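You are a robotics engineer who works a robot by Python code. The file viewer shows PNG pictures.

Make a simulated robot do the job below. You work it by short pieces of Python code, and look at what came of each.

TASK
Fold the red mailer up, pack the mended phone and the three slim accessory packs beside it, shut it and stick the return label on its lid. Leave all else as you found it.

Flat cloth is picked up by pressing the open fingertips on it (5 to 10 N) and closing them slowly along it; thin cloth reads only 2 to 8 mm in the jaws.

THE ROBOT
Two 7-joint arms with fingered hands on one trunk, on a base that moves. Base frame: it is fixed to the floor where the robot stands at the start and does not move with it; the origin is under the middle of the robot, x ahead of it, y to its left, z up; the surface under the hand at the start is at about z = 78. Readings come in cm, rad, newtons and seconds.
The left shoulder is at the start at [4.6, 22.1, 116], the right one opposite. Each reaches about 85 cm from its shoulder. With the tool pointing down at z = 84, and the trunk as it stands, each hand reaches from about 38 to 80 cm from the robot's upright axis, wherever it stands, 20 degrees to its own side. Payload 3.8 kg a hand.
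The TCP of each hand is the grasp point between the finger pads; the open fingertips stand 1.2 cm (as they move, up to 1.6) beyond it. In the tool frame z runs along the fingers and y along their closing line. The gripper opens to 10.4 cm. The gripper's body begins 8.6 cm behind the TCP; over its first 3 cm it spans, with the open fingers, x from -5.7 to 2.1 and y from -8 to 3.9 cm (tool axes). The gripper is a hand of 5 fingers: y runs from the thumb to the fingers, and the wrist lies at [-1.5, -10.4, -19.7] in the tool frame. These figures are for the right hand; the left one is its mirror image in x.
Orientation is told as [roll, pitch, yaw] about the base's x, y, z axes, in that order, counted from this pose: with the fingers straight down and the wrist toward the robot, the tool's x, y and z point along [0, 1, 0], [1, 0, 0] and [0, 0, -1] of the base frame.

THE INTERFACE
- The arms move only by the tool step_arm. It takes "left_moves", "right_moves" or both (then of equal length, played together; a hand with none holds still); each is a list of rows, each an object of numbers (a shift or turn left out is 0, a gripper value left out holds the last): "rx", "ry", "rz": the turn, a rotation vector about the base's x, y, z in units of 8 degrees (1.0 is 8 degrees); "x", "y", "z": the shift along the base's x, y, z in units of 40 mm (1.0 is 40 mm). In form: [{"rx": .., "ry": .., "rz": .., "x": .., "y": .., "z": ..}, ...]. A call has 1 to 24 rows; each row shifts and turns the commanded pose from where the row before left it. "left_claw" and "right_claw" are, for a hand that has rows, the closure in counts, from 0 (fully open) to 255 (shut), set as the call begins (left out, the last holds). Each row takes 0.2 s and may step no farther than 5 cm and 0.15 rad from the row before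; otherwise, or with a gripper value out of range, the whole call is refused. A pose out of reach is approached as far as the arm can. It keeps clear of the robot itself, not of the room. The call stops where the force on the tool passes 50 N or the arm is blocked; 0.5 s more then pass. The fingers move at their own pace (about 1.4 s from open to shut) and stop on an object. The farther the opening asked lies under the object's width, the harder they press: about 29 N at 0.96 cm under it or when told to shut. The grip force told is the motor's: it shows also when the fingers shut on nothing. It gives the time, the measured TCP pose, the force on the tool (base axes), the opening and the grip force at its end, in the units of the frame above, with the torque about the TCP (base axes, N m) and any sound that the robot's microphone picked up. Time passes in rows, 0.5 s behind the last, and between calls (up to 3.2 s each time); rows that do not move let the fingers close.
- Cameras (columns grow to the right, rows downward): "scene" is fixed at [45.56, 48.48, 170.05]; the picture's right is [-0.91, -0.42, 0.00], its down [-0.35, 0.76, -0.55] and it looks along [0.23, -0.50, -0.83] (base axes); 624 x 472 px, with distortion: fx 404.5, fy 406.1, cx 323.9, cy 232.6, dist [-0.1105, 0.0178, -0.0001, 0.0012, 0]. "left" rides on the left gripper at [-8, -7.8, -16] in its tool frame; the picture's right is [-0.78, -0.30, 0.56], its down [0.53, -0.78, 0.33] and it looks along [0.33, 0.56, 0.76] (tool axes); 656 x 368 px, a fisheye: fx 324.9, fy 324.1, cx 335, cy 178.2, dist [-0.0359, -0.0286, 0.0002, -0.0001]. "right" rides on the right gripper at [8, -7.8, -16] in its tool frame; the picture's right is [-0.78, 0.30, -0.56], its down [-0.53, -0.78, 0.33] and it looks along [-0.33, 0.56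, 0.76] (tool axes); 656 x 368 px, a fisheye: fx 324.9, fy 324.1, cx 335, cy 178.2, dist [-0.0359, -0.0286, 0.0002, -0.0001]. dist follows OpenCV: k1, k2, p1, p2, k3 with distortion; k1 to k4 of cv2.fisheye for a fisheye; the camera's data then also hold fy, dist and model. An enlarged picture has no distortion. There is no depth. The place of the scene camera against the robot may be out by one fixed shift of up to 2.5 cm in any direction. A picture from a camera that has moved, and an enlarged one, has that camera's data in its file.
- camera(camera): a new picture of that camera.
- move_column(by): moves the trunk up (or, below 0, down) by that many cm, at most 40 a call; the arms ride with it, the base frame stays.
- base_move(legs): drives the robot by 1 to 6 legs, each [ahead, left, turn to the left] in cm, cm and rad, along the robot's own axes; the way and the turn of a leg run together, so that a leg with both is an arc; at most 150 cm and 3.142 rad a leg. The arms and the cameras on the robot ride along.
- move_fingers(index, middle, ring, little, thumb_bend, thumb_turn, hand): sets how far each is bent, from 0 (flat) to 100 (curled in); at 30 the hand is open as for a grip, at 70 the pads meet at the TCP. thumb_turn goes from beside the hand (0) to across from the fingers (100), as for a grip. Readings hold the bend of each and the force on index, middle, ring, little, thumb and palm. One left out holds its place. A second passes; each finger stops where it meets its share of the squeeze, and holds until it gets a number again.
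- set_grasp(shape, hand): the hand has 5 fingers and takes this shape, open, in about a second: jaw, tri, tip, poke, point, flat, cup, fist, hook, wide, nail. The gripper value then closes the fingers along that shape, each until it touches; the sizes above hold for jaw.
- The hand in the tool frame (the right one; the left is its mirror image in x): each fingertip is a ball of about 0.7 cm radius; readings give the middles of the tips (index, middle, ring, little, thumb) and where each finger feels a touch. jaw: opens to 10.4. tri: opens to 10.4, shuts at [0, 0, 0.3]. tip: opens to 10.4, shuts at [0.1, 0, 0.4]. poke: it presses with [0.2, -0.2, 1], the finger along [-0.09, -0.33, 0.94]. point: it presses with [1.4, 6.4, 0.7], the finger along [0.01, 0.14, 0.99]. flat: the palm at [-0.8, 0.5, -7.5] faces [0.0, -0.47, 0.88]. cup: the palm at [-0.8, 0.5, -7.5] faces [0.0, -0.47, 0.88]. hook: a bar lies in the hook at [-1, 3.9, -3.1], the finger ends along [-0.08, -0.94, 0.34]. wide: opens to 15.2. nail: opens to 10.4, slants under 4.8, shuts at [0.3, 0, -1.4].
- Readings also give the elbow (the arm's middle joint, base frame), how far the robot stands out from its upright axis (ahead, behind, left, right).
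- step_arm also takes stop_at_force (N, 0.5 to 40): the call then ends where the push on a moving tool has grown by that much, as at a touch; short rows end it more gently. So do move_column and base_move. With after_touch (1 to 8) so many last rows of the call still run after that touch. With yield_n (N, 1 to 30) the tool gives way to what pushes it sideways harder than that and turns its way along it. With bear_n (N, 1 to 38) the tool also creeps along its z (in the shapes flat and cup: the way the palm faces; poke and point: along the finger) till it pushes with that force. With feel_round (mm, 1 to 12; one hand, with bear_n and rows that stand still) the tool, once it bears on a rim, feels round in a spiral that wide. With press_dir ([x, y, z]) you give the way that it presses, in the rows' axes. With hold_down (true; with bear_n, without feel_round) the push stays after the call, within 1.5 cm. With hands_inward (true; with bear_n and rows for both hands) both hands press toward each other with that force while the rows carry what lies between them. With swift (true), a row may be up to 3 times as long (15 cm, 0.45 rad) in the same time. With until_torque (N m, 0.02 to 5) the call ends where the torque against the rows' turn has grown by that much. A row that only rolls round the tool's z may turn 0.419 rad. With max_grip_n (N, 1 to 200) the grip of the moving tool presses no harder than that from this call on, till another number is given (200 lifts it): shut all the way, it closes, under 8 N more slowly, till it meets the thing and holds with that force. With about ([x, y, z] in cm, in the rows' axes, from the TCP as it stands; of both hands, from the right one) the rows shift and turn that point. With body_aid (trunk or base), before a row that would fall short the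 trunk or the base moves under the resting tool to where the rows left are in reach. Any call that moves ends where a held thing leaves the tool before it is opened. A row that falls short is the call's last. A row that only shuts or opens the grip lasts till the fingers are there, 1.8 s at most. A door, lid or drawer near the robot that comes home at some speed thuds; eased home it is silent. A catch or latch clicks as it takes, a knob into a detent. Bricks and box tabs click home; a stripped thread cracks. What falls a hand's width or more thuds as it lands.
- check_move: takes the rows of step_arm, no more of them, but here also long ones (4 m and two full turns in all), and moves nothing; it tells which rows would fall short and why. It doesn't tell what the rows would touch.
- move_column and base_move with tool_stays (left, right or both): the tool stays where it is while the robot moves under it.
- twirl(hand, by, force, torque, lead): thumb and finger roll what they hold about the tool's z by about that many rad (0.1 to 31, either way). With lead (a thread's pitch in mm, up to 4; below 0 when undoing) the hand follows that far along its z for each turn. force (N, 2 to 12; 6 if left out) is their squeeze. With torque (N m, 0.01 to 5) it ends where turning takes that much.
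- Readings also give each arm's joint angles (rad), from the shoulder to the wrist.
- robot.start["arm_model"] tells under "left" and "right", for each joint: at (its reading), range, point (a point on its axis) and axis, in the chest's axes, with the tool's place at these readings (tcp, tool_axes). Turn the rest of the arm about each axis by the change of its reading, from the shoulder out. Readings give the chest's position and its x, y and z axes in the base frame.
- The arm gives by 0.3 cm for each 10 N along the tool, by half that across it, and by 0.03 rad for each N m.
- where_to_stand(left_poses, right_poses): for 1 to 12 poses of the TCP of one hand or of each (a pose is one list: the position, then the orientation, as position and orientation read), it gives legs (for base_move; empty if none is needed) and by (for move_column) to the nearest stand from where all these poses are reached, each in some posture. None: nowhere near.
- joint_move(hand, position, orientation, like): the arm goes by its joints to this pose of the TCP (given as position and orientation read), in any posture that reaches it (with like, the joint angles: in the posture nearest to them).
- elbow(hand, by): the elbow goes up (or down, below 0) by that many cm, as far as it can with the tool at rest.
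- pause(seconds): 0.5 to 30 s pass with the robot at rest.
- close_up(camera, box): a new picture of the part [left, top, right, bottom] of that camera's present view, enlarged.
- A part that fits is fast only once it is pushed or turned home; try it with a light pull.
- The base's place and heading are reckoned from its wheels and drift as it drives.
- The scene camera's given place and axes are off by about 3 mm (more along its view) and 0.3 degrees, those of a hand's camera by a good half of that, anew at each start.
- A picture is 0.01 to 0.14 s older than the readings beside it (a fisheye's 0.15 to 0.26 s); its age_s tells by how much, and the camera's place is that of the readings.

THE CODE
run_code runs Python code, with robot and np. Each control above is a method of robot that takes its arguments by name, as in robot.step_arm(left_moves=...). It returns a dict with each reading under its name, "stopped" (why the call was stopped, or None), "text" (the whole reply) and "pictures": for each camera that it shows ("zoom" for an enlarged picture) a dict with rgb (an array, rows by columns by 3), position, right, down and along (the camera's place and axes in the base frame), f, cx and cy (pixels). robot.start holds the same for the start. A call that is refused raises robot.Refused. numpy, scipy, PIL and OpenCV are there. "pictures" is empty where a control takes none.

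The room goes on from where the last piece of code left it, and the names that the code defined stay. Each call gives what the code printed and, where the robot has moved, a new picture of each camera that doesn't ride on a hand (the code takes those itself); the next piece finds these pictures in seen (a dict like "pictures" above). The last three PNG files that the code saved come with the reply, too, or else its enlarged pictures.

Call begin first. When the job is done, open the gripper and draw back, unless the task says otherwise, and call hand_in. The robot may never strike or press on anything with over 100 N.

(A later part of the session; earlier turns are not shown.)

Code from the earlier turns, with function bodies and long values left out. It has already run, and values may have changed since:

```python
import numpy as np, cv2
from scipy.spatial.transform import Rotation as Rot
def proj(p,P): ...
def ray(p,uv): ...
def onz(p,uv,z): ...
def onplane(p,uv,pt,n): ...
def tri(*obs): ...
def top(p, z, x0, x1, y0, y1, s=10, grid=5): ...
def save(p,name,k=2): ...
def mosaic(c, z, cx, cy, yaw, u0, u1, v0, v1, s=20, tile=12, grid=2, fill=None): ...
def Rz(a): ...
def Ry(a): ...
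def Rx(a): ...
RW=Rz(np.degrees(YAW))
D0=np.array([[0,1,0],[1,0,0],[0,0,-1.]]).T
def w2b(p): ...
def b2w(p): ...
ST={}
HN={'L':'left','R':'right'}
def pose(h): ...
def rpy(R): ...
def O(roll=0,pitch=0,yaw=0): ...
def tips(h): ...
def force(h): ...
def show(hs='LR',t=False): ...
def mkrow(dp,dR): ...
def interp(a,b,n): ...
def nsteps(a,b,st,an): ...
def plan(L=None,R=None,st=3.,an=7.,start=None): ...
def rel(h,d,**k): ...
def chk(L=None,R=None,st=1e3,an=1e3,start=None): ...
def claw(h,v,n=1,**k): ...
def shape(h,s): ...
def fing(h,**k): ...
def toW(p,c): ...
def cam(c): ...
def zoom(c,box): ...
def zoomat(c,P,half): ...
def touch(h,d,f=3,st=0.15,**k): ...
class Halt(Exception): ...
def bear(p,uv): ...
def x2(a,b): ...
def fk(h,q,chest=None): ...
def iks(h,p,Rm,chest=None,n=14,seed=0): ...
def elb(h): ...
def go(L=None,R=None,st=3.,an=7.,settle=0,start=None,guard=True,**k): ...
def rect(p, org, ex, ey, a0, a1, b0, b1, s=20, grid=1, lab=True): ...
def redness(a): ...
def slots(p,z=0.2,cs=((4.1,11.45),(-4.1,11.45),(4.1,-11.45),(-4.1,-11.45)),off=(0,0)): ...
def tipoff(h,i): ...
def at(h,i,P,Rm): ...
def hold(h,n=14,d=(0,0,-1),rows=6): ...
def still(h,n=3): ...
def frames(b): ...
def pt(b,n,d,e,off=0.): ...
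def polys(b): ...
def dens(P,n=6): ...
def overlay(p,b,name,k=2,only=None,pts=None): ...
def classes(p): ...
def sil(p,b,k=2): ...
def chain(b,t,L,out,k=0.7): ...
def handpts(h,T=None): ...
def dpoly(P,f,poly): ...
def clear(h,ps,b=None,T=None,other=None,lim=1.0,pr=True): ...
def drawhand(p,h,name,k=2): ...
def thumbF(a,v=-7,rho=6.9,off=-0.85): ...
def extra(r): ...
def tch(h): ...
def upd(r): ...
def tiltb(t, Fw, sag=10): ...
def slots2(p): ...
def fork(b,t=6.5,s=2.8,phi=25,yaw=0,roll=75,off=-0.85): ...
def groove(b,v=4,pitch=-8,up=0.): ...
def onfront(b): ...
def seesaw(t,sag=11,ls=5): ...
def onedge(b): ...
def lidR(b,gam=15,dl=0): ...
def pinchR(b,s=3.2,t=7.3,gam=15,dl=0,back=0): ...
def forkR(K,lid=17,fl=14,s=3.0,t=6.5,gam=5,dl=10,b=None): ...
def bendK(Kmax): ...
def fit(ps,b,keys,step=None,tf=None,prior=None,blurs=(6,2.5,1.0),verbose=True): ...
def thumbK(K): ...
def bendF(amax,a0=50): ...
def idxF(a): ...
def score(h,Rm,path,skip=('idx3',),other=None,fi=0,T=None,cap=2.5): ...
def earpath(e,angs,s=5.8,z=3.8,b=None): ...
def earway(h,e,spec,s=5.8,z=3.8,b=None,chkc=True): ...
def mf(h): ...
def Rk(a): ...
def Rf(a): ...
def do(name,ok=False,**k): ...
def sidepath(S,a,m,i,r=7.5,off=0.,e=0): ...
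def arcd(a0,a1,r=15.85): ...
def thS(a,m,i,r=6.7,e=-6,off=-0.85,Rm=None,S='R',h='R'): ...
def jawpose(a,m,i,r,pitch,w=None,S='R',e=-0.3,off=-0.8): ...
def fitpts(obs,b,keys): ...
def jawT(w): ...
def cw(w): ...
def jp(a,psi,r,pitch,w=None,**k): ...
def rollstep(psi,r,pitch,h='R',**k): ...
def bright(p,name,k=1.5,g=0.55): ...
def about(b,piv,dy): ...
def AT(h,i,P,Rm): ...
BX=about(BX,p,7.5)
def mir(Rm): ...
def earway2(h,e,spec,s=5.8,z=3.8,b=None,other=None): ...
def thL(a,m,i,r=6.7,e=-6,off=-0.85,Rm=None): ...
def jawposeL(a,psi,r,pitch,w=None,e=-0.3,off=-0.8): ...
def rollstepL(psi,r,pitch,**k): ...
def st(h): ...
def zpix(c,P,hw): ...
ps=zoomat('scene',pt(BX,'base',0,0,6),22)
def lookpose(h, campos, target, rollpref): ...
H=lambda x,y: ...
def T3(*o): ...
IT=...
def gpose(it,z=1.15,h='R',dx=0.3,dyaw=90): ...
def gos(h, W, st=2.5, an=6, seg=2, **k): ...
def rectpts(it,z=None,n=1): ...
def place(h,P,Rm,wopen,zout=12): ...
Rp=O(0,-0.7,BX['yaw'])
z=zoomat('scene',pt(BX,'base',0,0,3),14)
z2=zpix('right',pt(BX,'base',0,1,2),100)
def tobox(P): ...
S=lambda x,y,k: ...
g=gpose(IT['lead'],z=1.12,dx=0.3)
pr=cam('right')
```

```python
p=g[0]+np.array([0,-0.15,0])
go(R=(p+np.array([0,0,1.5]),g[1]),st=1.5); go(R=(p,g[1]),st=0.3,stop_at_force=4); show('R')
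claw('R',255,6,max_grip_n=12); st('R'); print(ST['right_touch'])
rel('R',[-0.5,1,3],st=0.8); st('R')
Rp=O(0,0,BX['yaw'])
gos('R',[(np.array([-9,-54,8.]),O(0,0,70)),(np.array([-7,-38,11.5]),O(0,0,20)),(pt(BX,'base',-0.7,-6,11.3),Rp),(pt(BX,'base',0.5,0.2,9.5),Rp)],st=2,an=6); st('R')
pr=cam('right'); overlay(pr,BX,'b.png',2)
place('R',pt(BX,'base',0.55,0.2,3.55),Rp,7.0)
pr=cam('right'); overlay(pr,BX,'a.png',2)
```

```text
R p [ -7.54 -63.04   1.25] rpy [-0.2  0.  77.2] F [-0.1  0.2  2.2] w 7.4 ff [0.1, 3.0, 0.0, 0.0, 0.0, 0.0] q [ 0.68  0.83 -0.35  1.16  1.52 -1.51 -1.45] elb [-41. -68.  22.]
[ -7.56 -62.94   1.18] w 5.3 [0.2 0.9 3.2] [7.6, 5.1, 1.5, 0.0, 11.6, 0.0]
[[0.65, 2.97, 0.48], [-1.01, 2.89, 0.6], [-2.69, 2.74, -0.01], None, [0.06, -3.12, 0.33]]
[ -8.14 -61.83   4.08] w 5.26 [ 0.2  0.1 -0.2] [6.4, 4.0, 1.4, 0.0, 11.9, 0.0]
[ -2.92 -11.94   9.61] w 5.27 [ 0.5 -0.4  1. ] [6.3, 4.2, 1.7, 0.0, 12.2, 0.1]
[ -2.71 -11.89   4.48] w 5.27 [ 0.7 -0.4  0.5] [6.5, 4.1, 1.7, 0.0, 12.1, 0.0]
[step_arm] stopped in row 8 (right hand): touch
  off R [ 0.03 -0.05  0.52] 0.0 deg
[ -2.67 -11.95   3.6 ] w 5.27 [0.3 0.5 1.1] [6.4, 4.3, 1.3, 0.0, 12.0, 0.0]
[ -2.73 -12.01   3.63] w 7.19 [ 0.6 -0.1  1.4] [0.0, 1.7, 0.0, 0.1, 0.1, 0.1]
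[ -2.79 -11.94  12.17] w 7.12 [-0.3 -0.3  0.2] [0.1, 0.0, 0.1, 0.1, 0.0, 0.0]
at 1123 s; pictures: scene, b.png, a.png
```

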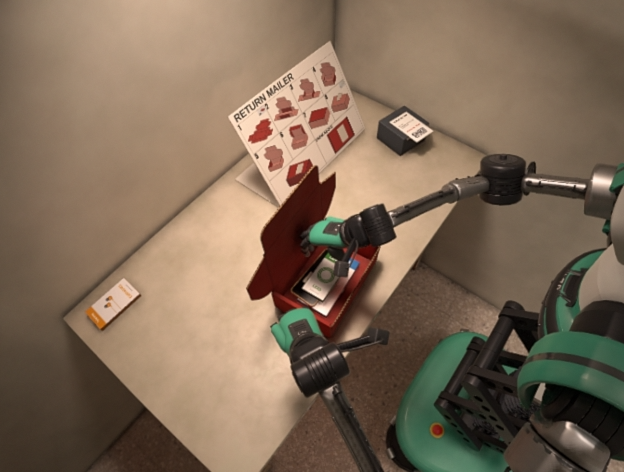

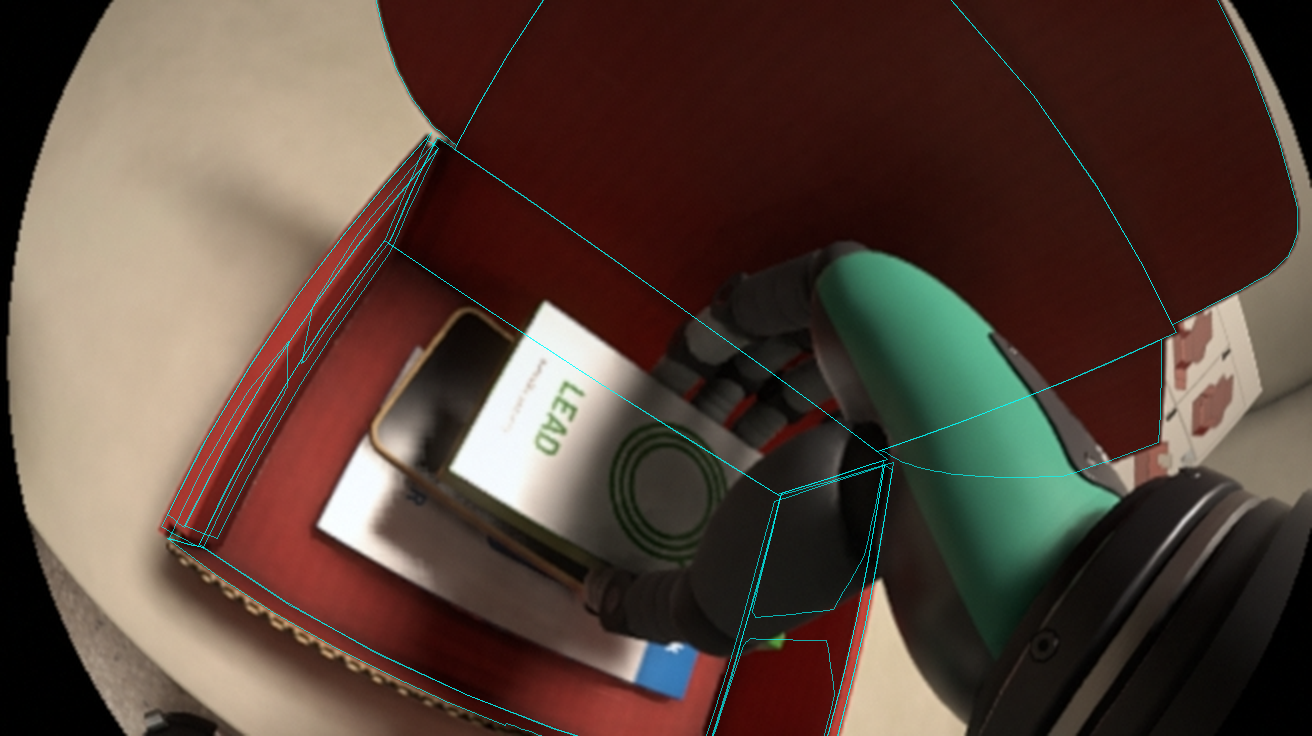

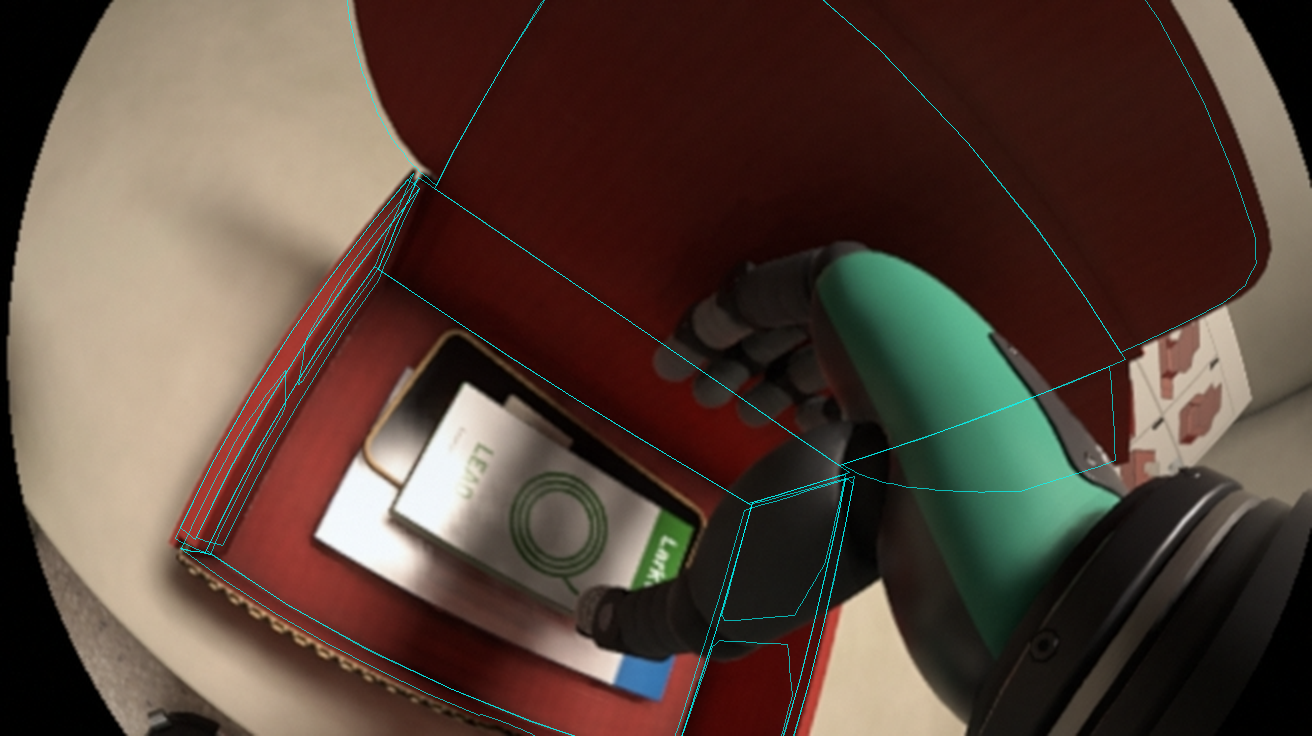

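```python
gos('R',[(np.array([-10,-22,15.]),O(0,0,10)),(np.array([-16,-42,19.]),O(0,0,40)),(np.array([-16,-42,19.]),O(0,0,110))],st=2.5,an=7); show('R')
pRb=cam('right'); save(pRb,'b.png',2)
zE=zoomat('scene',np.array([36,25,1.]),14); save(zE,'a.png',2)
ps=cam('scene'); save(ps,'c.png',2)
def basepose(ps_):
    p,Rm=ps_; return list(map(float,w2b(p)))+list(map(float,Rot.from_matrix(RW@Rm@D0.T).as_euler('xyz')))
for P,Rm in [((36.5,25,1.1),O(0,0,0)),((35.5,25,0.5),O(0,-30,0)),((22,22,1.1),O(0,0,0))]:
    r=robot.where_to_stand(left_poses=[basepose((np.array(P,float),Rm))]); print(P,{k:r.get(k) for k in ('legs','by')},extra(r)[:200])
```

```text
[step_arm] the right forearm leant on something, up to 16 N | stopped in row 3 (right hand): the arm was blocked; the commanded pose is now the measured one
L p [-13.05   7.05  18.06] rpy [  0.3   0.2 -30.3] F [-0.1 -0.3 -0.1] w 4.14 ff [0.1, 0.0, 0.0, 0.0, 0.0, 0.1] q [ 0.18  1.04  0.21  2.09  1.28 -1.4  -0.12] elb [-50.  22.  24.]
R p [-15.79 -41.36  19.06] rpy [-0.2  0.  39.2] F [ 0.2 -0.1  0.2] w 7.12 ff [0.1, 0.0, 0.1, 0.0, 0.0, 0.0] q [ 1.08  1.24 -0.88  2.3   1.29 -1.15  0.32] elb [-44. -74.  32.]
Traceback (most recent call last):
  File "code133", line 1, in <module>
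    gos('R',[(np.array([-10,-22,15.]),O(0,0,10)),(np.array([-16,-42,19.]),O(0,0,40)),(np.array([-16,-42,19.]),O(0,0,110))],st=2.5,an=7); show('R')
    ~~~^^^^^^^^^^^^^^^^^^^^^^^^^^^^^^^^^^^^^^^^^^^^^^^^^^^^^^^^^^^^^^^^^^^^^^^^^^^^^^^^^^^^^^^^^^^^^^^^^^^^^^^^^^^^^^^^^^^^^^^^^^^^^^^^
  File "code121", line 9, in gos
    r=go(**{h:q},st=st,an=an,**k)
  File "code13", line 43, in go
    r=do('step_arm',**{HN[h]+'_moves':rows[h][i:i+m] for h in rows},**k);i+=m
  File "code68", line 7, in do
    show(); raise Halt(str(s))
            ^^^^^^^^^^^^^^^^^^
Halt: stopped in row 3 (right hand): the arm was blocked; the commanded pose is now the measured one
at 1129 s; pictures: scene
```

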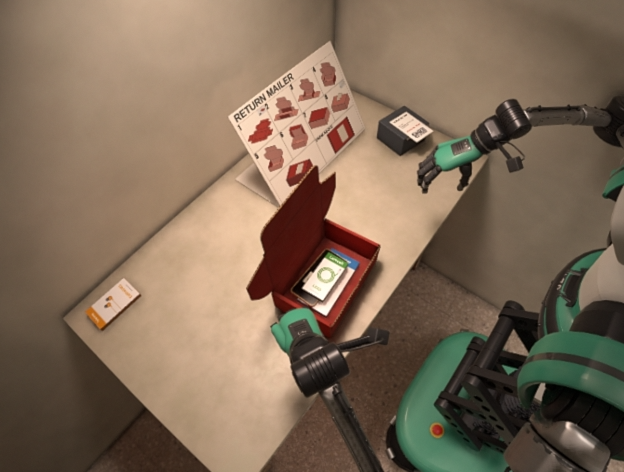

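```python
do('elbow',hand='right',by=-14,ok=True); do('elbow',hand='left',by=-9,ok=True); show('LR')
def gos(h,W,st=2.5,an=6,rows=3,**k):
    # short pieces, watching both elbows against the two side walls
    if isinstance(W,tuple): W=[W]
    for w in W:
        a=pose(h); w=(a[0] if w[0] is None else np.asarray(w[0],float),a[1] if w[1] is None else w[1])
        n=max(1,int(np.ceil(nsteps(a,w,st,an)/rows)))
        for q in interp(a,w,n):
            e0=b2w(ST[HN[h]+'_elbow'])
            r=go(**{h:q},st=st,an=an,**k)
            e=b2w(ST[HN[h]+'_elbow']); nx=e[1]+1.3*(e[1]-e0[1])
            if (h=='R' and min(nx,e[1])<-69.5) or (h=='L' and max(nx,e[1])>28):
                do('elbow',hand=HN[h],by=-7); print('elbow lowered',e.round(0),b2w(ST[HN[h]+'_elbow']).round(0))
            if r['stopped']: return r
    return r
zE=zoomat('scene',np.array([36,25,1.]),14); save(zE,'a.png',2)
ps=cam('scene'); save(ps,'c.png',2)
def basepose(ps_):
    p,Rm=ps_; return list(map(float,w2b(p)))+list(map(float,Rot.from_matrix(RW@Rm@D0.T).as_euler('xyz')))
for P,Rm in [((36.5,25,1.1),O(0,0,0)),((35.5,25,0.5),O(0,-30,0)),((22,22,1.1),O(0,0,0))]:
    r=robot.where_to_stand(left_poses=[basepose((np.array(P,float),Rm))]); print(P,{k:r.get(k) for k in ('legs','by')},extra(r)[:200])
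```

```text
L p [-13.05   7.08  17.91] rpy [  0.3   0.1 -30.3] F [-0.1 -0.6 -0.3] w 4.14 ff [0.0, 0.1, 0.0, 0.1, 0.1, 0.0] q [ 0.35  0.59  0.31  2.09  0.98 -1.78 -0.3 ] elb [-46.  14.  15.]
R p [-15.77 -41.37  19.04] rpy [-0.2  0.2 39.4] F [-0.2  0.3 -0.5] w 7.12 ff [0.0, 0.0, 0.0, 0.0, 0.0, 0.0] q [ 0.54  0.75 -0.23  2.3   1.03 -1.61  0.12] elb [-43. -67.  19.]
(36.5, 25, 1.1) {'legs': [[30.0, 15.0, 0.0]], 'by': -10.0} legs: [[30.0, 15.0, 0.0]] | by: -10.0
(35.5, 25, 0.5) {'legs': [[15.0, 15.0, 0.0]], 'by': -20.0} legs: [[15.0, 15.0, 0.0]] | by: -20.0
(22, 22, 1.1) {'legs': [[22.5, 7.5, 0.0]], 'by': 0.0} legs: [[22.5, 7.5, 0.0]] | by: 0.0
at 1132 s; pictures: scene, a.png, c.png
```

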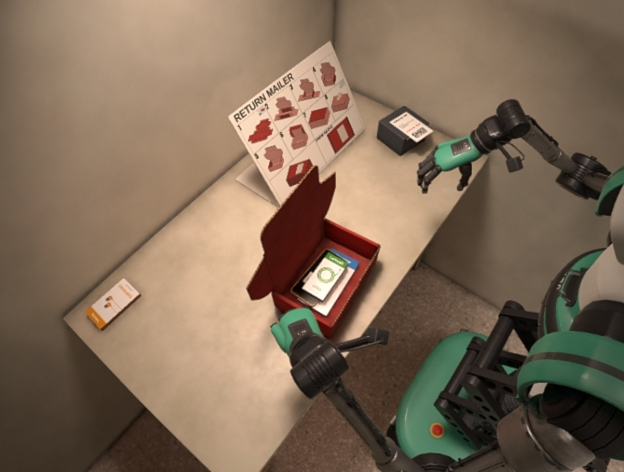

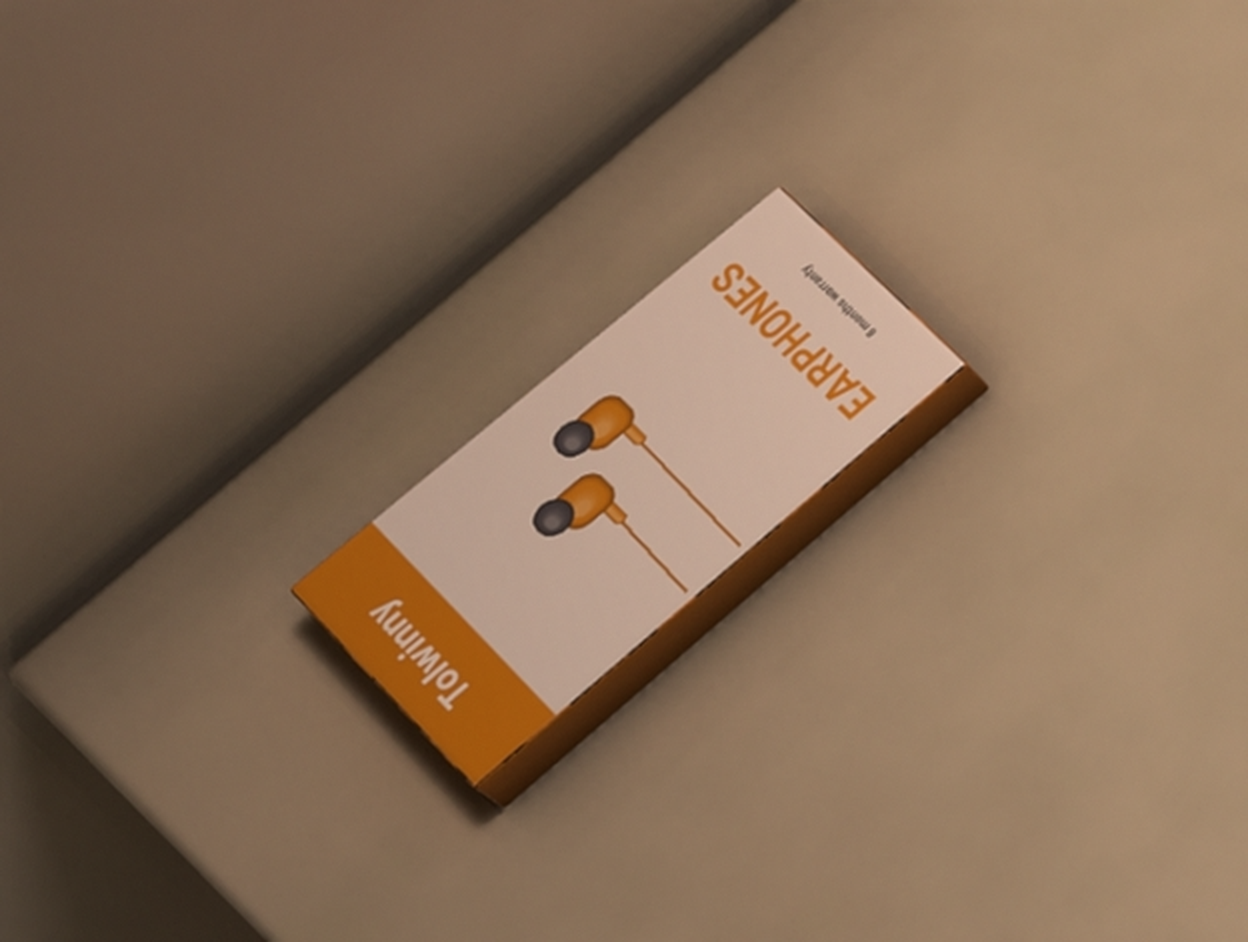

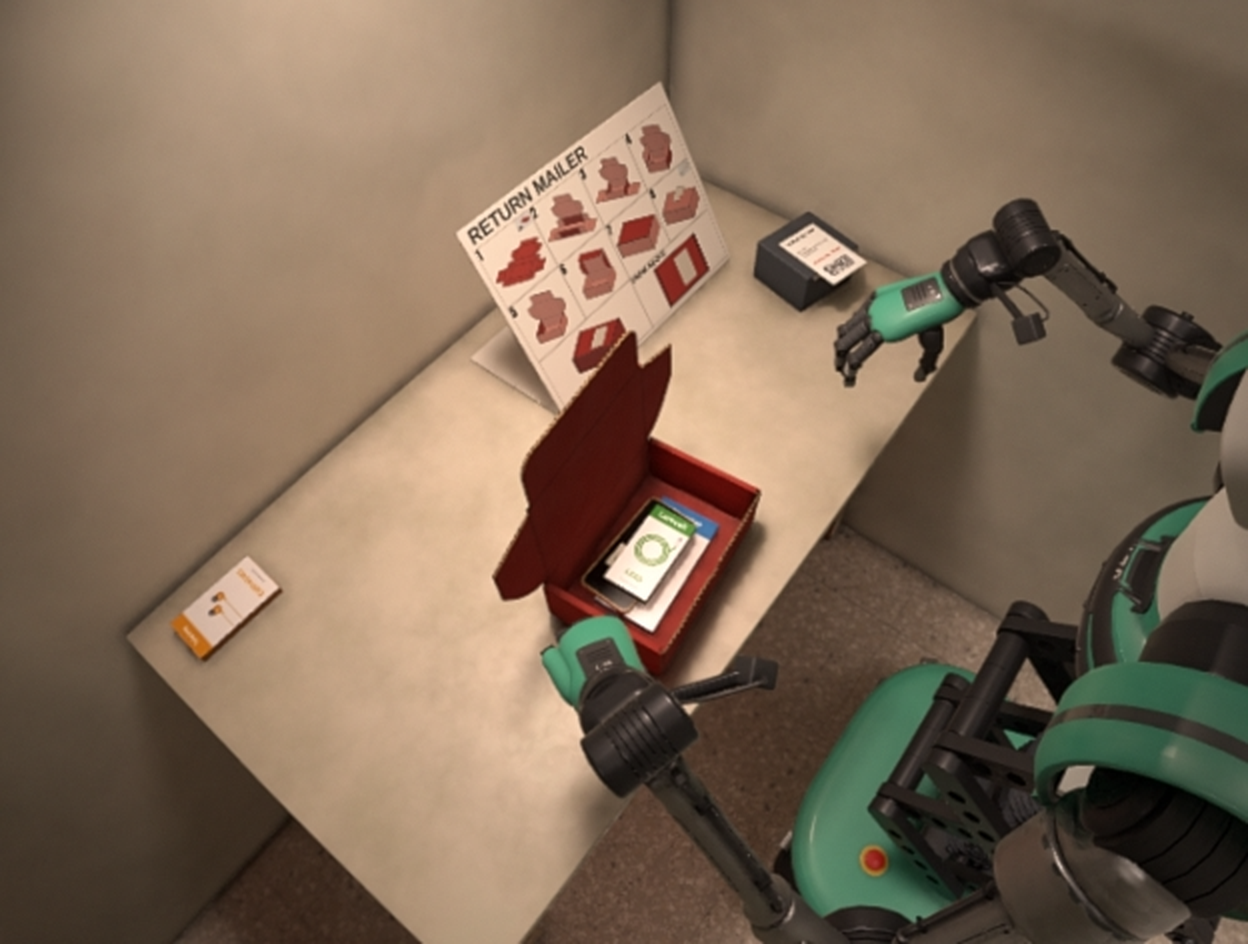

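```python
E4=[onz(zE,H(*uv),1.6) for uv in [(780,187),(965,363),(474,786),(291,589)]]; print(np.array(E4)); print(onz(zE,H(988,386),-0.1),onz(zE,H(502,807),-0.1),onz(zE,H(12,672),-0.1),onz(zE,H(795,3),-0.1))
gos('R',[(np.array([-8,-47,15.]),O(0,0,15))],st=2); show('R')
ps1=cam('scene'); xy1=list(ST['robot x, y, heading'])
do('base_move',legs=[[0,8,0]],tool_stays='right'); show('LR')
gos('L',[(np.array([-2,15,14.]),O(0,0,-5))],st=2); 
do('base_move',legs=[[0,7,0]],tool_stays='right'); show('LR')
ps2=cam('scene'); xy2=list(ST['robot x, y, heading']); print(xy1,xy2,b2w([xy2[0],xy2[1],78]))
save(ps1,'a.png',2); save(ps2,'c.png',2)
```

```text
[[38.75 19.03  1.6 ]
 [31.9  19.3   1.6 ]
 [32.31 31.68  1.6 ]
 [39.18 31.4   1.6 ]]
[32.19 19.24 -0.1 ] [32.61 31.72 -0.1 ] [43.64 36.28 -0.1 ] [43.78 15.66 -0.1 ]
R p [ -8.07 -46.81  15.01] rpy [ 0.1  0.3 15.4] F [-1.2  0.4 -0.3] w 7.12 ff [0.0, 0.0, 0.0, 0.0, 0.0, 0.1] q [ 0.55  0.72 -0.28  2.09  0.74 -1.53  0.31] elb [-42. -66.  19.]
L p [-13.04  15.1   17.96] rpy [  0.3   0.2 -30.3] F [-0.7 -1.  -0.1] w 4.14 ff [0.1, 0.1, 0.0, 0.0, 0.0, 0.0] q [ 0.35  0.59  0.31  2.09  0.98 -1.78 -0.3 ] elb [-46.  22.  15.]
R p [ -8.   -46.66  15.06] rpy [ 0.1  0.1 15.5] F [-0.4 -0.6  0. ] w 7.12 ff [0.0, 0.1, 0.1, 0.0, 0.1, 0.0] q [ 0.42  0.85 -0.08  2.02  0.9  -1.44  0.15] elb [-46. -61.  20.]
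L p [-2.12 21.96 14.02] rpy [ 0.1 -0.1 -5.3] F [0.3 0.3 0.4] w 4.14 ff [0.0, 0.0, 0.0, 0.1, 0.1, 0.1] q [ 0.56  0.51  0.02  1.8   0.55 -1.57  0.02] elb [-40.  26.  16.]
R p [ -8.05 -46.87  14.98] rpy [ 0.1  0.1 15.5] F [-0.1  0.4 -0.1] w 7.12 ff [0.1, 0.0, 0.0, 0.0, 0.1, 0.0] q [ 0.33  0.92  0.08  1.91  1.03 -1.4  -0.02] elb [-47. -56.  21.]
[8.08, 5.36, -0.22] [11.65, 20.05, -0.218] [-57.98 -10.36   0.  ]
at 1141 s; pictures: scene, a.png, c.png
```

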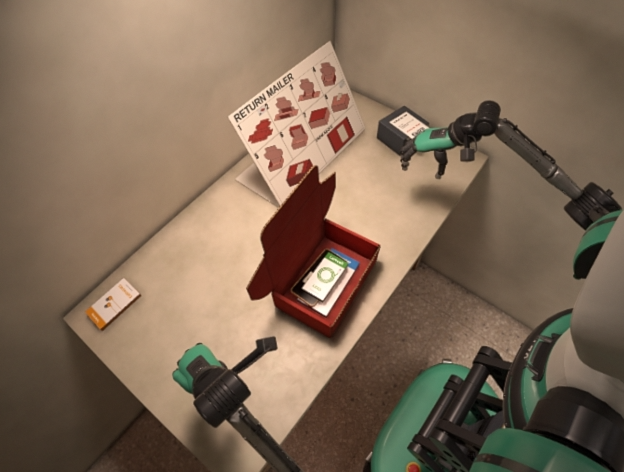

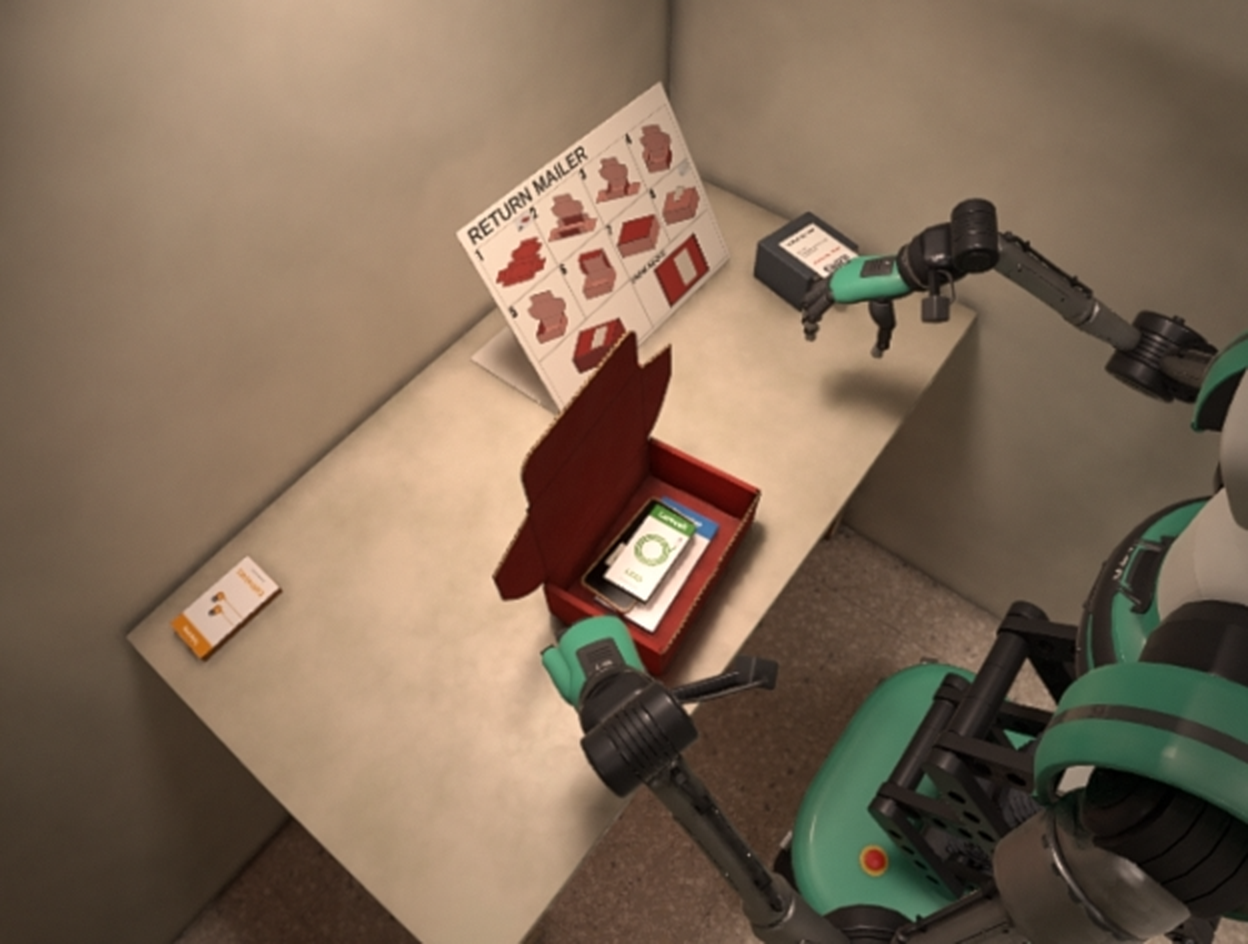

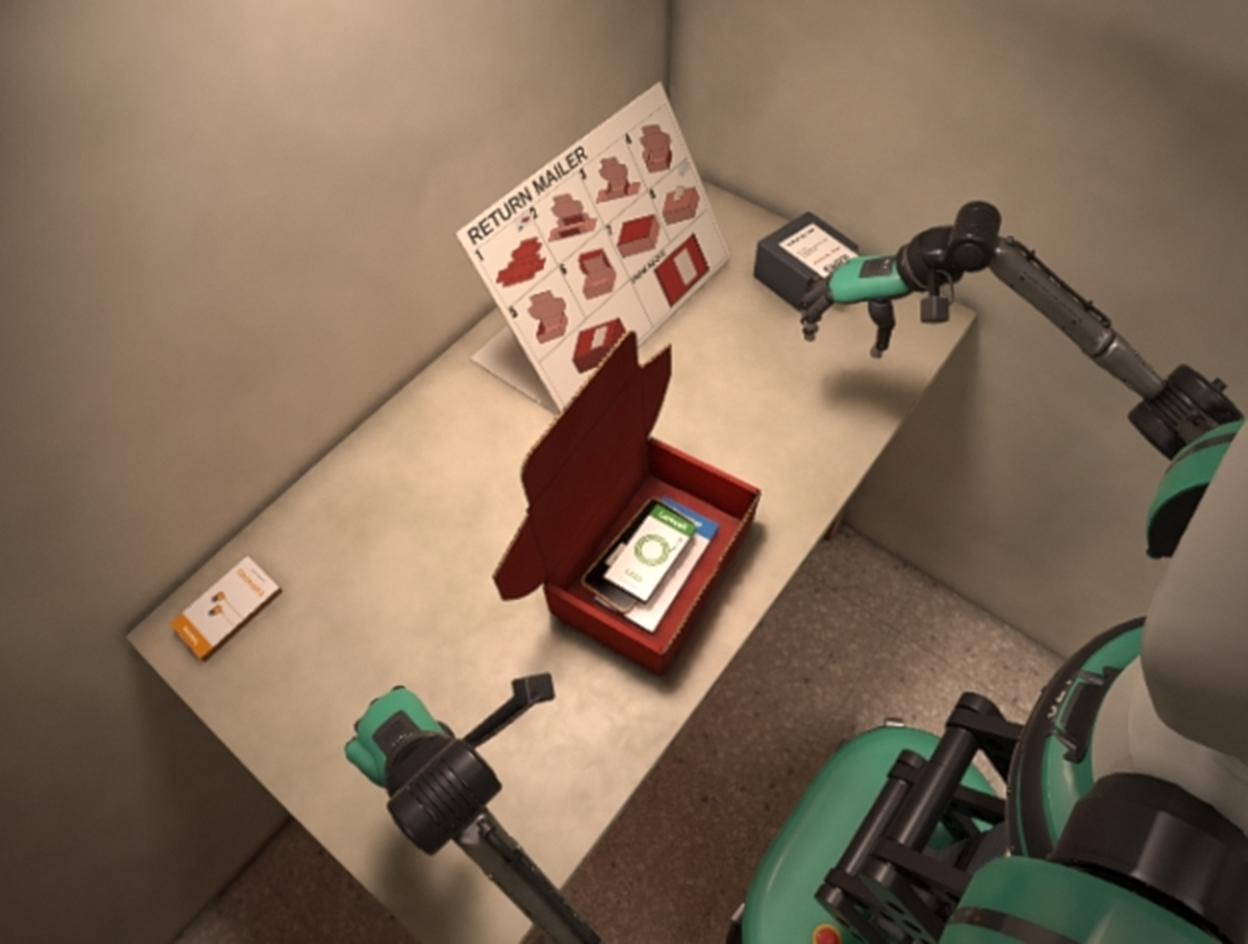

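```python
ax1=b2w([xy1[0],xy1[1],78]); ax2=b2w([xy2[0],xy2[1],78])
q1=dict(ps1,position=ps1['position']-ax1); q2=dict(ps2,position=ps2['position']-ax2)
for n,a,b_ in [('knee1 right end',(1018,604),(973,695)),('knee2 right end',(950,676),(907,755)),('knee2 left end',(871,807),(819,895)),('estop',(874,860),(826,937)),('waist plate',(1117,570),(1057,705)),('waist top',(1172,537),(1105,665)),('wheel',(927,661),(893,721))]:
    X,e=tri((q1,H(*a)),(q2,H(*b_))); print(n,X.round(1),e)
print(ST['chest position'],ST['trunk travel left (down, up)'])
```

```text
knee1 right end [ 13.9 -13.7  -5.5] [0.35, 0.35]
knee2 right end [ 14.4 -11.6 -30.3] [0.28, 0.28]
knee2 left end [ 14.6  12.1 -34.2] [0.19, 0.19]
estop [  7.8  13.  -55.7] [0.04, 0.04]
waist plate [12.5  0.1 28.9] [0.24, 0.24]
waist top [10.7 -3.7 31.9] [0.3, 0.3]
wheel [ 16.1 -28.9 -64.5] [0.27, 0.27]
[12.17, 20.06, 116.39] [-23.7, 22.0]
at 1141 s; pictures: none, as the robot has not moved
```

```python
gos('R',[(np.array([-3,-47,15.]),O(0,0,15))],st=2)
do('base_move',legs=[[9,0,0]],tool_stays='right'); show('LR')
do('base_move',legs=[[7.5,0,0]],tool_stays='right'); show('LR'); xy=ST['robot x, y, heading']; print(b2w([xy[0],xy[1],78]),xy)
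shape('L','poke'); do('pause',seconds=1.5); fing('L',index=38,middle=38); do('pause',seconds=2.5); still('L',3); print(ST['left_fingertips'])
Rd=O(0,-24,8)
qd=AT('L',0,(40.5,24.3,0.85),Rd); print(qd[0],chk(L=qd)[:200]); clear('L',qd,BX,lim=3)
pl=cam('left'); overlay(pl,BX,'b.png',2,pts=E4)
```

```text
L p [ 6.84 21.65 14.12] rpy [ 0.2 -0.1 -5.5] F [-0.   1.1 -0.1] w 4.14 ff [0.0, 0.0, 0.0, 0.1, 0.1, 0.0] q [ 0.56  0.51  0.02  1.8   0.55 -1.57  0.02] elb [-31.  26.  16.]
R p [ -3.2  -47.09  15.07] rpy [-0.1 -0.1 14.8] F [ 0.4 -0.   0.6] w 7.12 ff [0.1, 0.0, 0.0, 0.1, 0.1, 0.1] q [ 0.12  0.93  0.27  2.06  1.06 -1.4   0.  ] elb [-42. -56.  21.]
L p [14.2  21.72 14.08] rpy [ 0.2 -0.1 -5.5] F [-0.3  0.3  0.1] w 4.14 ff [0.1, 0.0, 0.0, 0.0, 0.1, 0.1] q [ 0.56  0.51  0.02  1.8   0.55 -1.57  0.02] elb [-24.  26.  16.]
R p [ -3.26 -46.93  15.12] rpy [-0.1  0.1 14.8] F [-0.2 -1.   0.6] w 7.12 ff [0.0, 0.0, 0.0, 0.1, 0.0, 0.0] q [-0.19  0.78  0.6   2.3   1.08 -1.49 -0.05] elb [-41. -54.  18.]
[-41.82 -10.28   0.  ] [27.45, 16.68, -0.218]
[[-0.39, 0.1, 0.32], [1.07, 4.31, 0.1], [2.51, -0.71, -5.48], [3.65, -0.91, -6.21], [-0.63, -0.31, -4.13]]
[40.23 24.66  1.1 ] left hand would fall short: row 1 (row 1: the arm is stretched; short by 3.7 cm and 0.052 rad; the last pose is in reach with the trunk moved by -15.0 cm; with body_aid the robot looks for a place fro
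    L [40.2 24.7  1.1] backwall/mid2:-2.98 backwall/mid3:-2.93 backwall/mid1:-2.48 table/idx3:0.22 backwall/idx1:0.52 backwall/idx2:0.59 backwall/ring1:0.76 backwall/idx3:0.78 backwall/ring2:0.83
at 1154 s; pictures: scene, b.png
```

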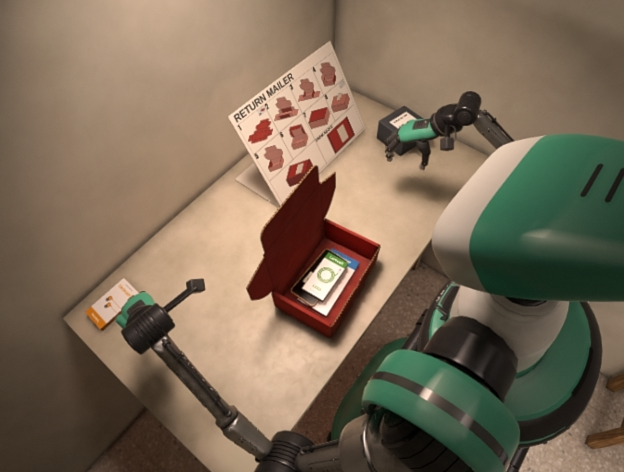

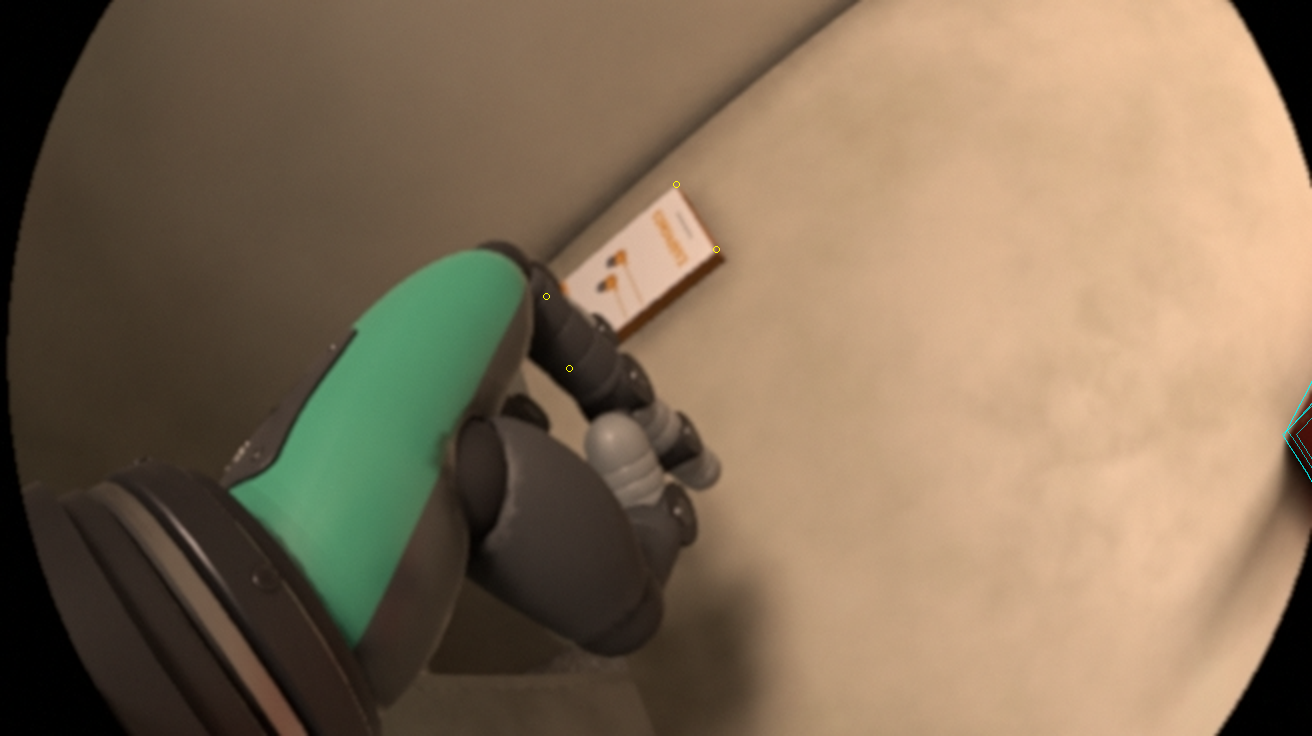

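```python
fing('L',index=36); do('pause',seconds=2); print(ST['left_fingertips'],ST['left_bend'],ST['left_finger forces'])
for i in range(3):
    if ST['left_fingertips'][0][1]>4: break
    fing('L',index=30); do('pause',seconds=2); print(ST['left_fingertips'],ST['left_bend'],ST['left_finger forces'])
for pi in (-20,-26,-32):
    Rd=O(0,pi,6)
    qd=AT('L',0,(40.4,24.4,0.85),Rd); print(qd[0],chk(L=qd)[:130]); clear('L',qd,BX,lim=2)
```

```text
[[-0.39, 0.1, 0.32], [1.13, 4.94, 0.41], [2.51, -0.71, -5.48], [3.65, -0.91, -6.21], [-0.63, -0.31, -4.13]] [70.0, 38.0, 95.0, 96.0, 100.0, 100.0] [0.0, 0.1, 0.0, 0.0, 0.0, 0.0]
[[-0.39, 0.1, 0.32], [1.13, 4.94, 0.41], [2.51, -0.71, -5.48], [3.65, -0.91, -6.21], [-0.63, -0.31, -4.13]] [70.0, 38.0, 95.0, 96.0, 100.0, 100.0] [0.1, 0.0, 0.0, 0.0, 0.0, 0.0]
[[-0.39, 0.1, 0.32], [1.13, 4.94, 0.41], [2.51, -0.71, -5.48], [3.65, -0.91, -6.21], [-0.63, -0.31, -4.13]] [71.0, 38.0, 95.0, 96.0, 100.0, 100.0] [0.0, 0.0, 0.1, 0.0, 0.0, 0.0]
[[-0.41, 0.01, 0.29], [1.13, 4.94, 0.41], [2.51, -0.71, -5.48], [3.65, -0.91, -6.21], [-0.63, -0.31, -4.13]] [71.0, 38.0, 95.0, 96.0, 100.0, 100.0] [0.1, 0.0, 0.0, 0.0, 0.0, 0.0]
[40.25 24.8   1.12] left hand would fall short: row 1 (row 1: the arm is stretched; short by 4.5 cm and 0.052 rad; the last pose is in reach with the 
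    L [40.2 24.8  1.1] backwall/mid2:-3.6 backwall/mid3:-3.55 backwall/mid1:-2.95 table/idx3:0.22 backwall/idx1:0.27 backwall/idx2:0.34 backwall/ring1:0.34 backwall/ring2:0.41 backwall/palm:0.53
[40.22 24.79  1.11] left hand would fall short: row 1 (row 1: the arm is stretched; short by 3.6 cm and 0.052 rad; the last pose is in reach with the 
    L [40.2 24.8  1.1] backwall/mid2:-3.22 backwall/mid3:-3.17 backwall/mid1:-2.29 table/idx3:0.22 backwall/idx1:0.72 backwall/idx2:0.79 backwall/ring1:0.83 backwall/ring2:0.9 backwall/idx3:0.92
[40.2  24.79  1.09] left hand would fall short: row 1 (row 1: the arm is stretched; short by 3.0 cm and 0.07 rad; the last pose is in reach with the t
    L [40.2 24.8  1.1] backwall/mid2:-2.79 backwall/mid3:-2.74 backwall/mid1:-1.59 table/idx3:0.22 backwall/idx2:1.06 backwall/idx3:1.11 backwall/idx1:1.18 backwall/ring1:1.33 backwall/ring2:1.4
at 1166 s; pictures: scene
```

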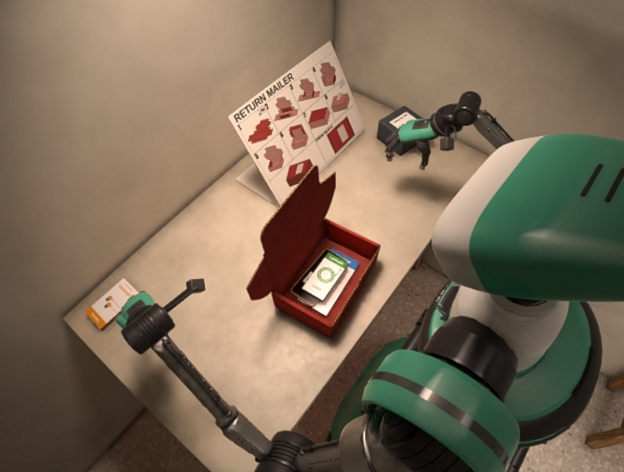

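```python
shape('L','hook'); do('pause',seconds=2); print(ST['left_fingertips'],ST['left_bend'],ST['left_finger forces'])
pl=cam('left'); save(pl,'b.png',2)
```

```text
[[-0.74, 3.45, -1.71], [1.06, 3.65, -0.96], [2.77, 3.07, -1.57], [4.75, 2.09, -2.98], [-4.88, 4.74, -4.19]] [59.0, 52.0, 58.0, 68.0, 78.0, 14.0] [0.1, 0.1, 0.0, 0.0, 0.0, 0.1]
at 1170 s; pictures: scene, b.png
```

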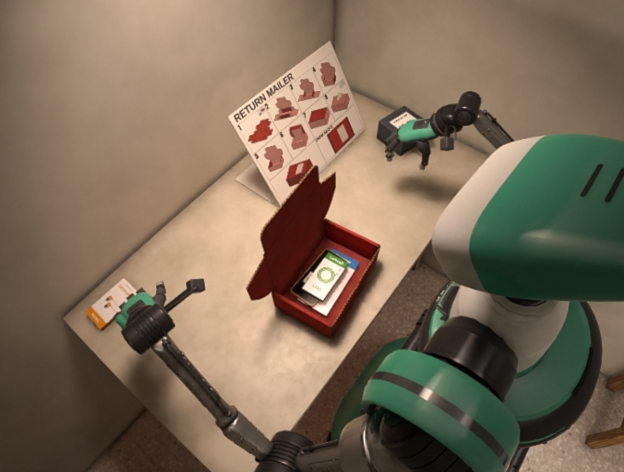

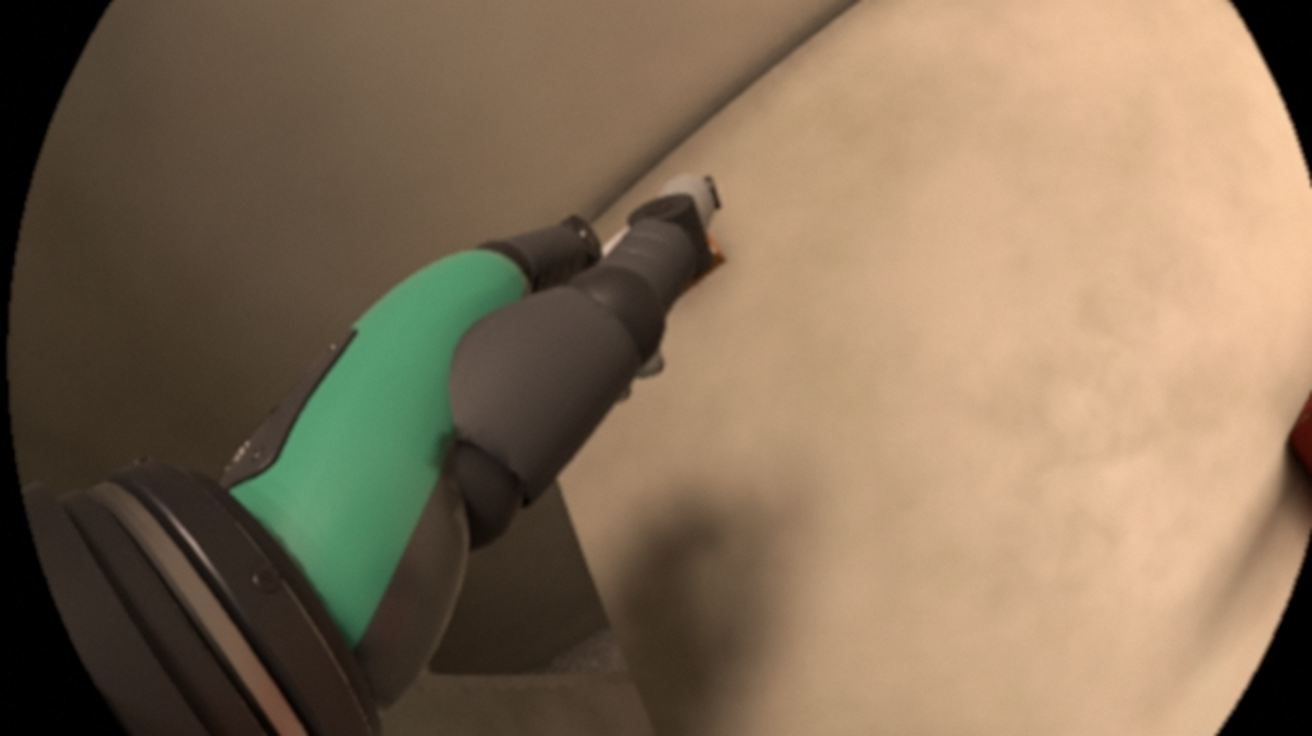

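```python
fing('L',index=38,middle=38,ring=38); do('pause',seconds=2); print(ST['left_fingertips'],ST['left_bend'])
for pi in (-20,-26,-32):
    Rd=O(0,pi,4)
    qd=AT('L',1,(40.3,25.4,0.85),Rd); print(qd[0],chk(L=qd)[:130]); clear('L',qd,BX,lim=2)
    print((np.array(ST['left_fingertips'])@Rd.T+qd[0]).round(1).tolist())
```

```text
[[-0.6, 3.14, -0.02], [1.08, 4.92, 0.41], [2.73, 4.44, -0.07], [4.75, 2.09, -2.98], [-4.88, 4.74, -4.19]] [54.0, 38.0, 42.0, 68.0, 78.0, 14.0]
[35.62 23.99 -0.45] every row is in reach | left fingertips at the last pose, as now bent (base frame): [[113.3, 32.6, 78.7], [115.3, 34.0, 78.9], [11
    L [35.6 24.  -0.4] table/idx3:0.02 table/mid3:0.22 table/ring3:0.51 backwall/mid2:0.98 backwall/mid3:1.03 backwall/mid1:1.63 table/idx2:1.65 backwall/ring2:1.89 backwall/ring3:1.94
[[38.6, 23.6, 0.6], [40.3, 25.4, 0.8], [39.6, 27.0, 1.1], [36.2, 28.8, 3.1], [39.0, 19.3, 5.1]]
[35.78 24.   -0.94] every row is in reach | left fingertips at the last pose, as now bent (base frame): [[113.3, 32.6, 78.5], [115.3, 34.0, 78.9], [11
    L [35.8 24.  -0.9] table/idx3:-0.17 table/mid3:0.22 table/ring3:0.44 backwall/mid2:1.17 backwall/mid3:1.22 table/idx2:1.54
[[38.6, 23.6, 0.5], [40.3, 25.4, 0.8], [39.5, 27.0, 1.1], [36.0, 28.8, 2.7], [38.5, 19.3, 4.9]]
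[36.   24.02 -1.41] every row is in reach | left fingertips at the last pose, as now bent (base frame): [[113.3, 32.6, 78.3], [115.3, 34.0, 78.9], [11
    L [36.  24.  -1.4] table/idx3:-0.36 table/mid3:0.22 table/ring3:0.37 backwall/mid2:1.36 table/idx2:1.41 backwall/mid3:1.41 table/lit3:1.6
[[38.7, 23.6, 0.3], [40.3, 25.4, 0.8], [39.5, 27.0, 1.0], [35.9, 28.8, 2.2], [38.1, 19.3, 4.7]]
at 1173 s; pictures: scene
```

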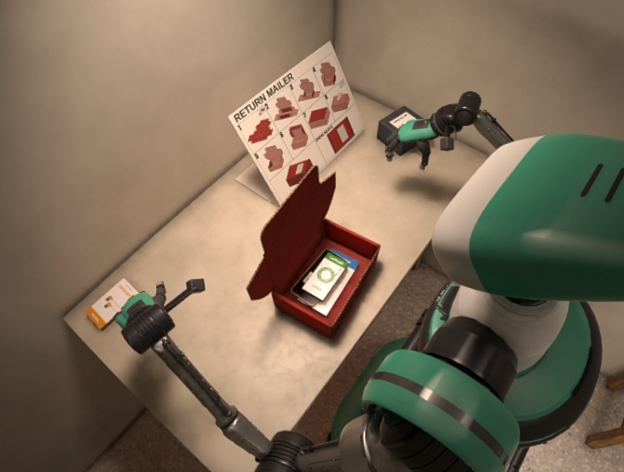

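```python
Rd=O(0,-22,2)
gos('L',[(np.array([28,23.5,8.]),Rd),(np.array([34,24,5.]),Rd)],st=2); show('L'); print(ST['left_fingertips'],ST['left_bend'])
fing('L',index=38,middle=38,ring=38); still('L',6); print(ST['left_fingertips'],ST['left_bend'],ST['left_finger forces'])
pl=cam('left'); overlay(pl,BX,'b.png',2,pts=E4+[(43.7,v,-0.1) for v in range(0,36,5)])
```

```text
L p [33.89 23.84  5.  ] rpy [  0.  -22.3   2.1] F [ 0.1 -0.5  0. ] w 4.81 ff [0.1, 0.1, 0.0, 0.0, 0.0, 0.1] q [ 0.89  0.3  -0.09  0.88  0.4  -0.62 -0.14] elb [-16.  20.  20.]
[[-0.55, 4.88, 0.43], [1.08, 4.92, 0.41], [2.6, 4.87, -0.04], [4.63, 2.08, -3.15], [-4.88, 4.74, -4.19]] [38.0, 38.0, 38.0, 68.0, 79.0, 27.0]
[[-0.55, 4.88, 0.43], [1.08, 4.92, 0.41], [2.6, 4.87, -0.04], [4.63, 2.08, -3.15], [-4.88, 4.74, -4.19]] [38.0, 38.0, 38.0, 68.0, 79.0, 27.0] [0.1, 0.1, 0.1, 0.1, 0.1, 0.0]
at 1181 s; pictures: scene, b.png
```

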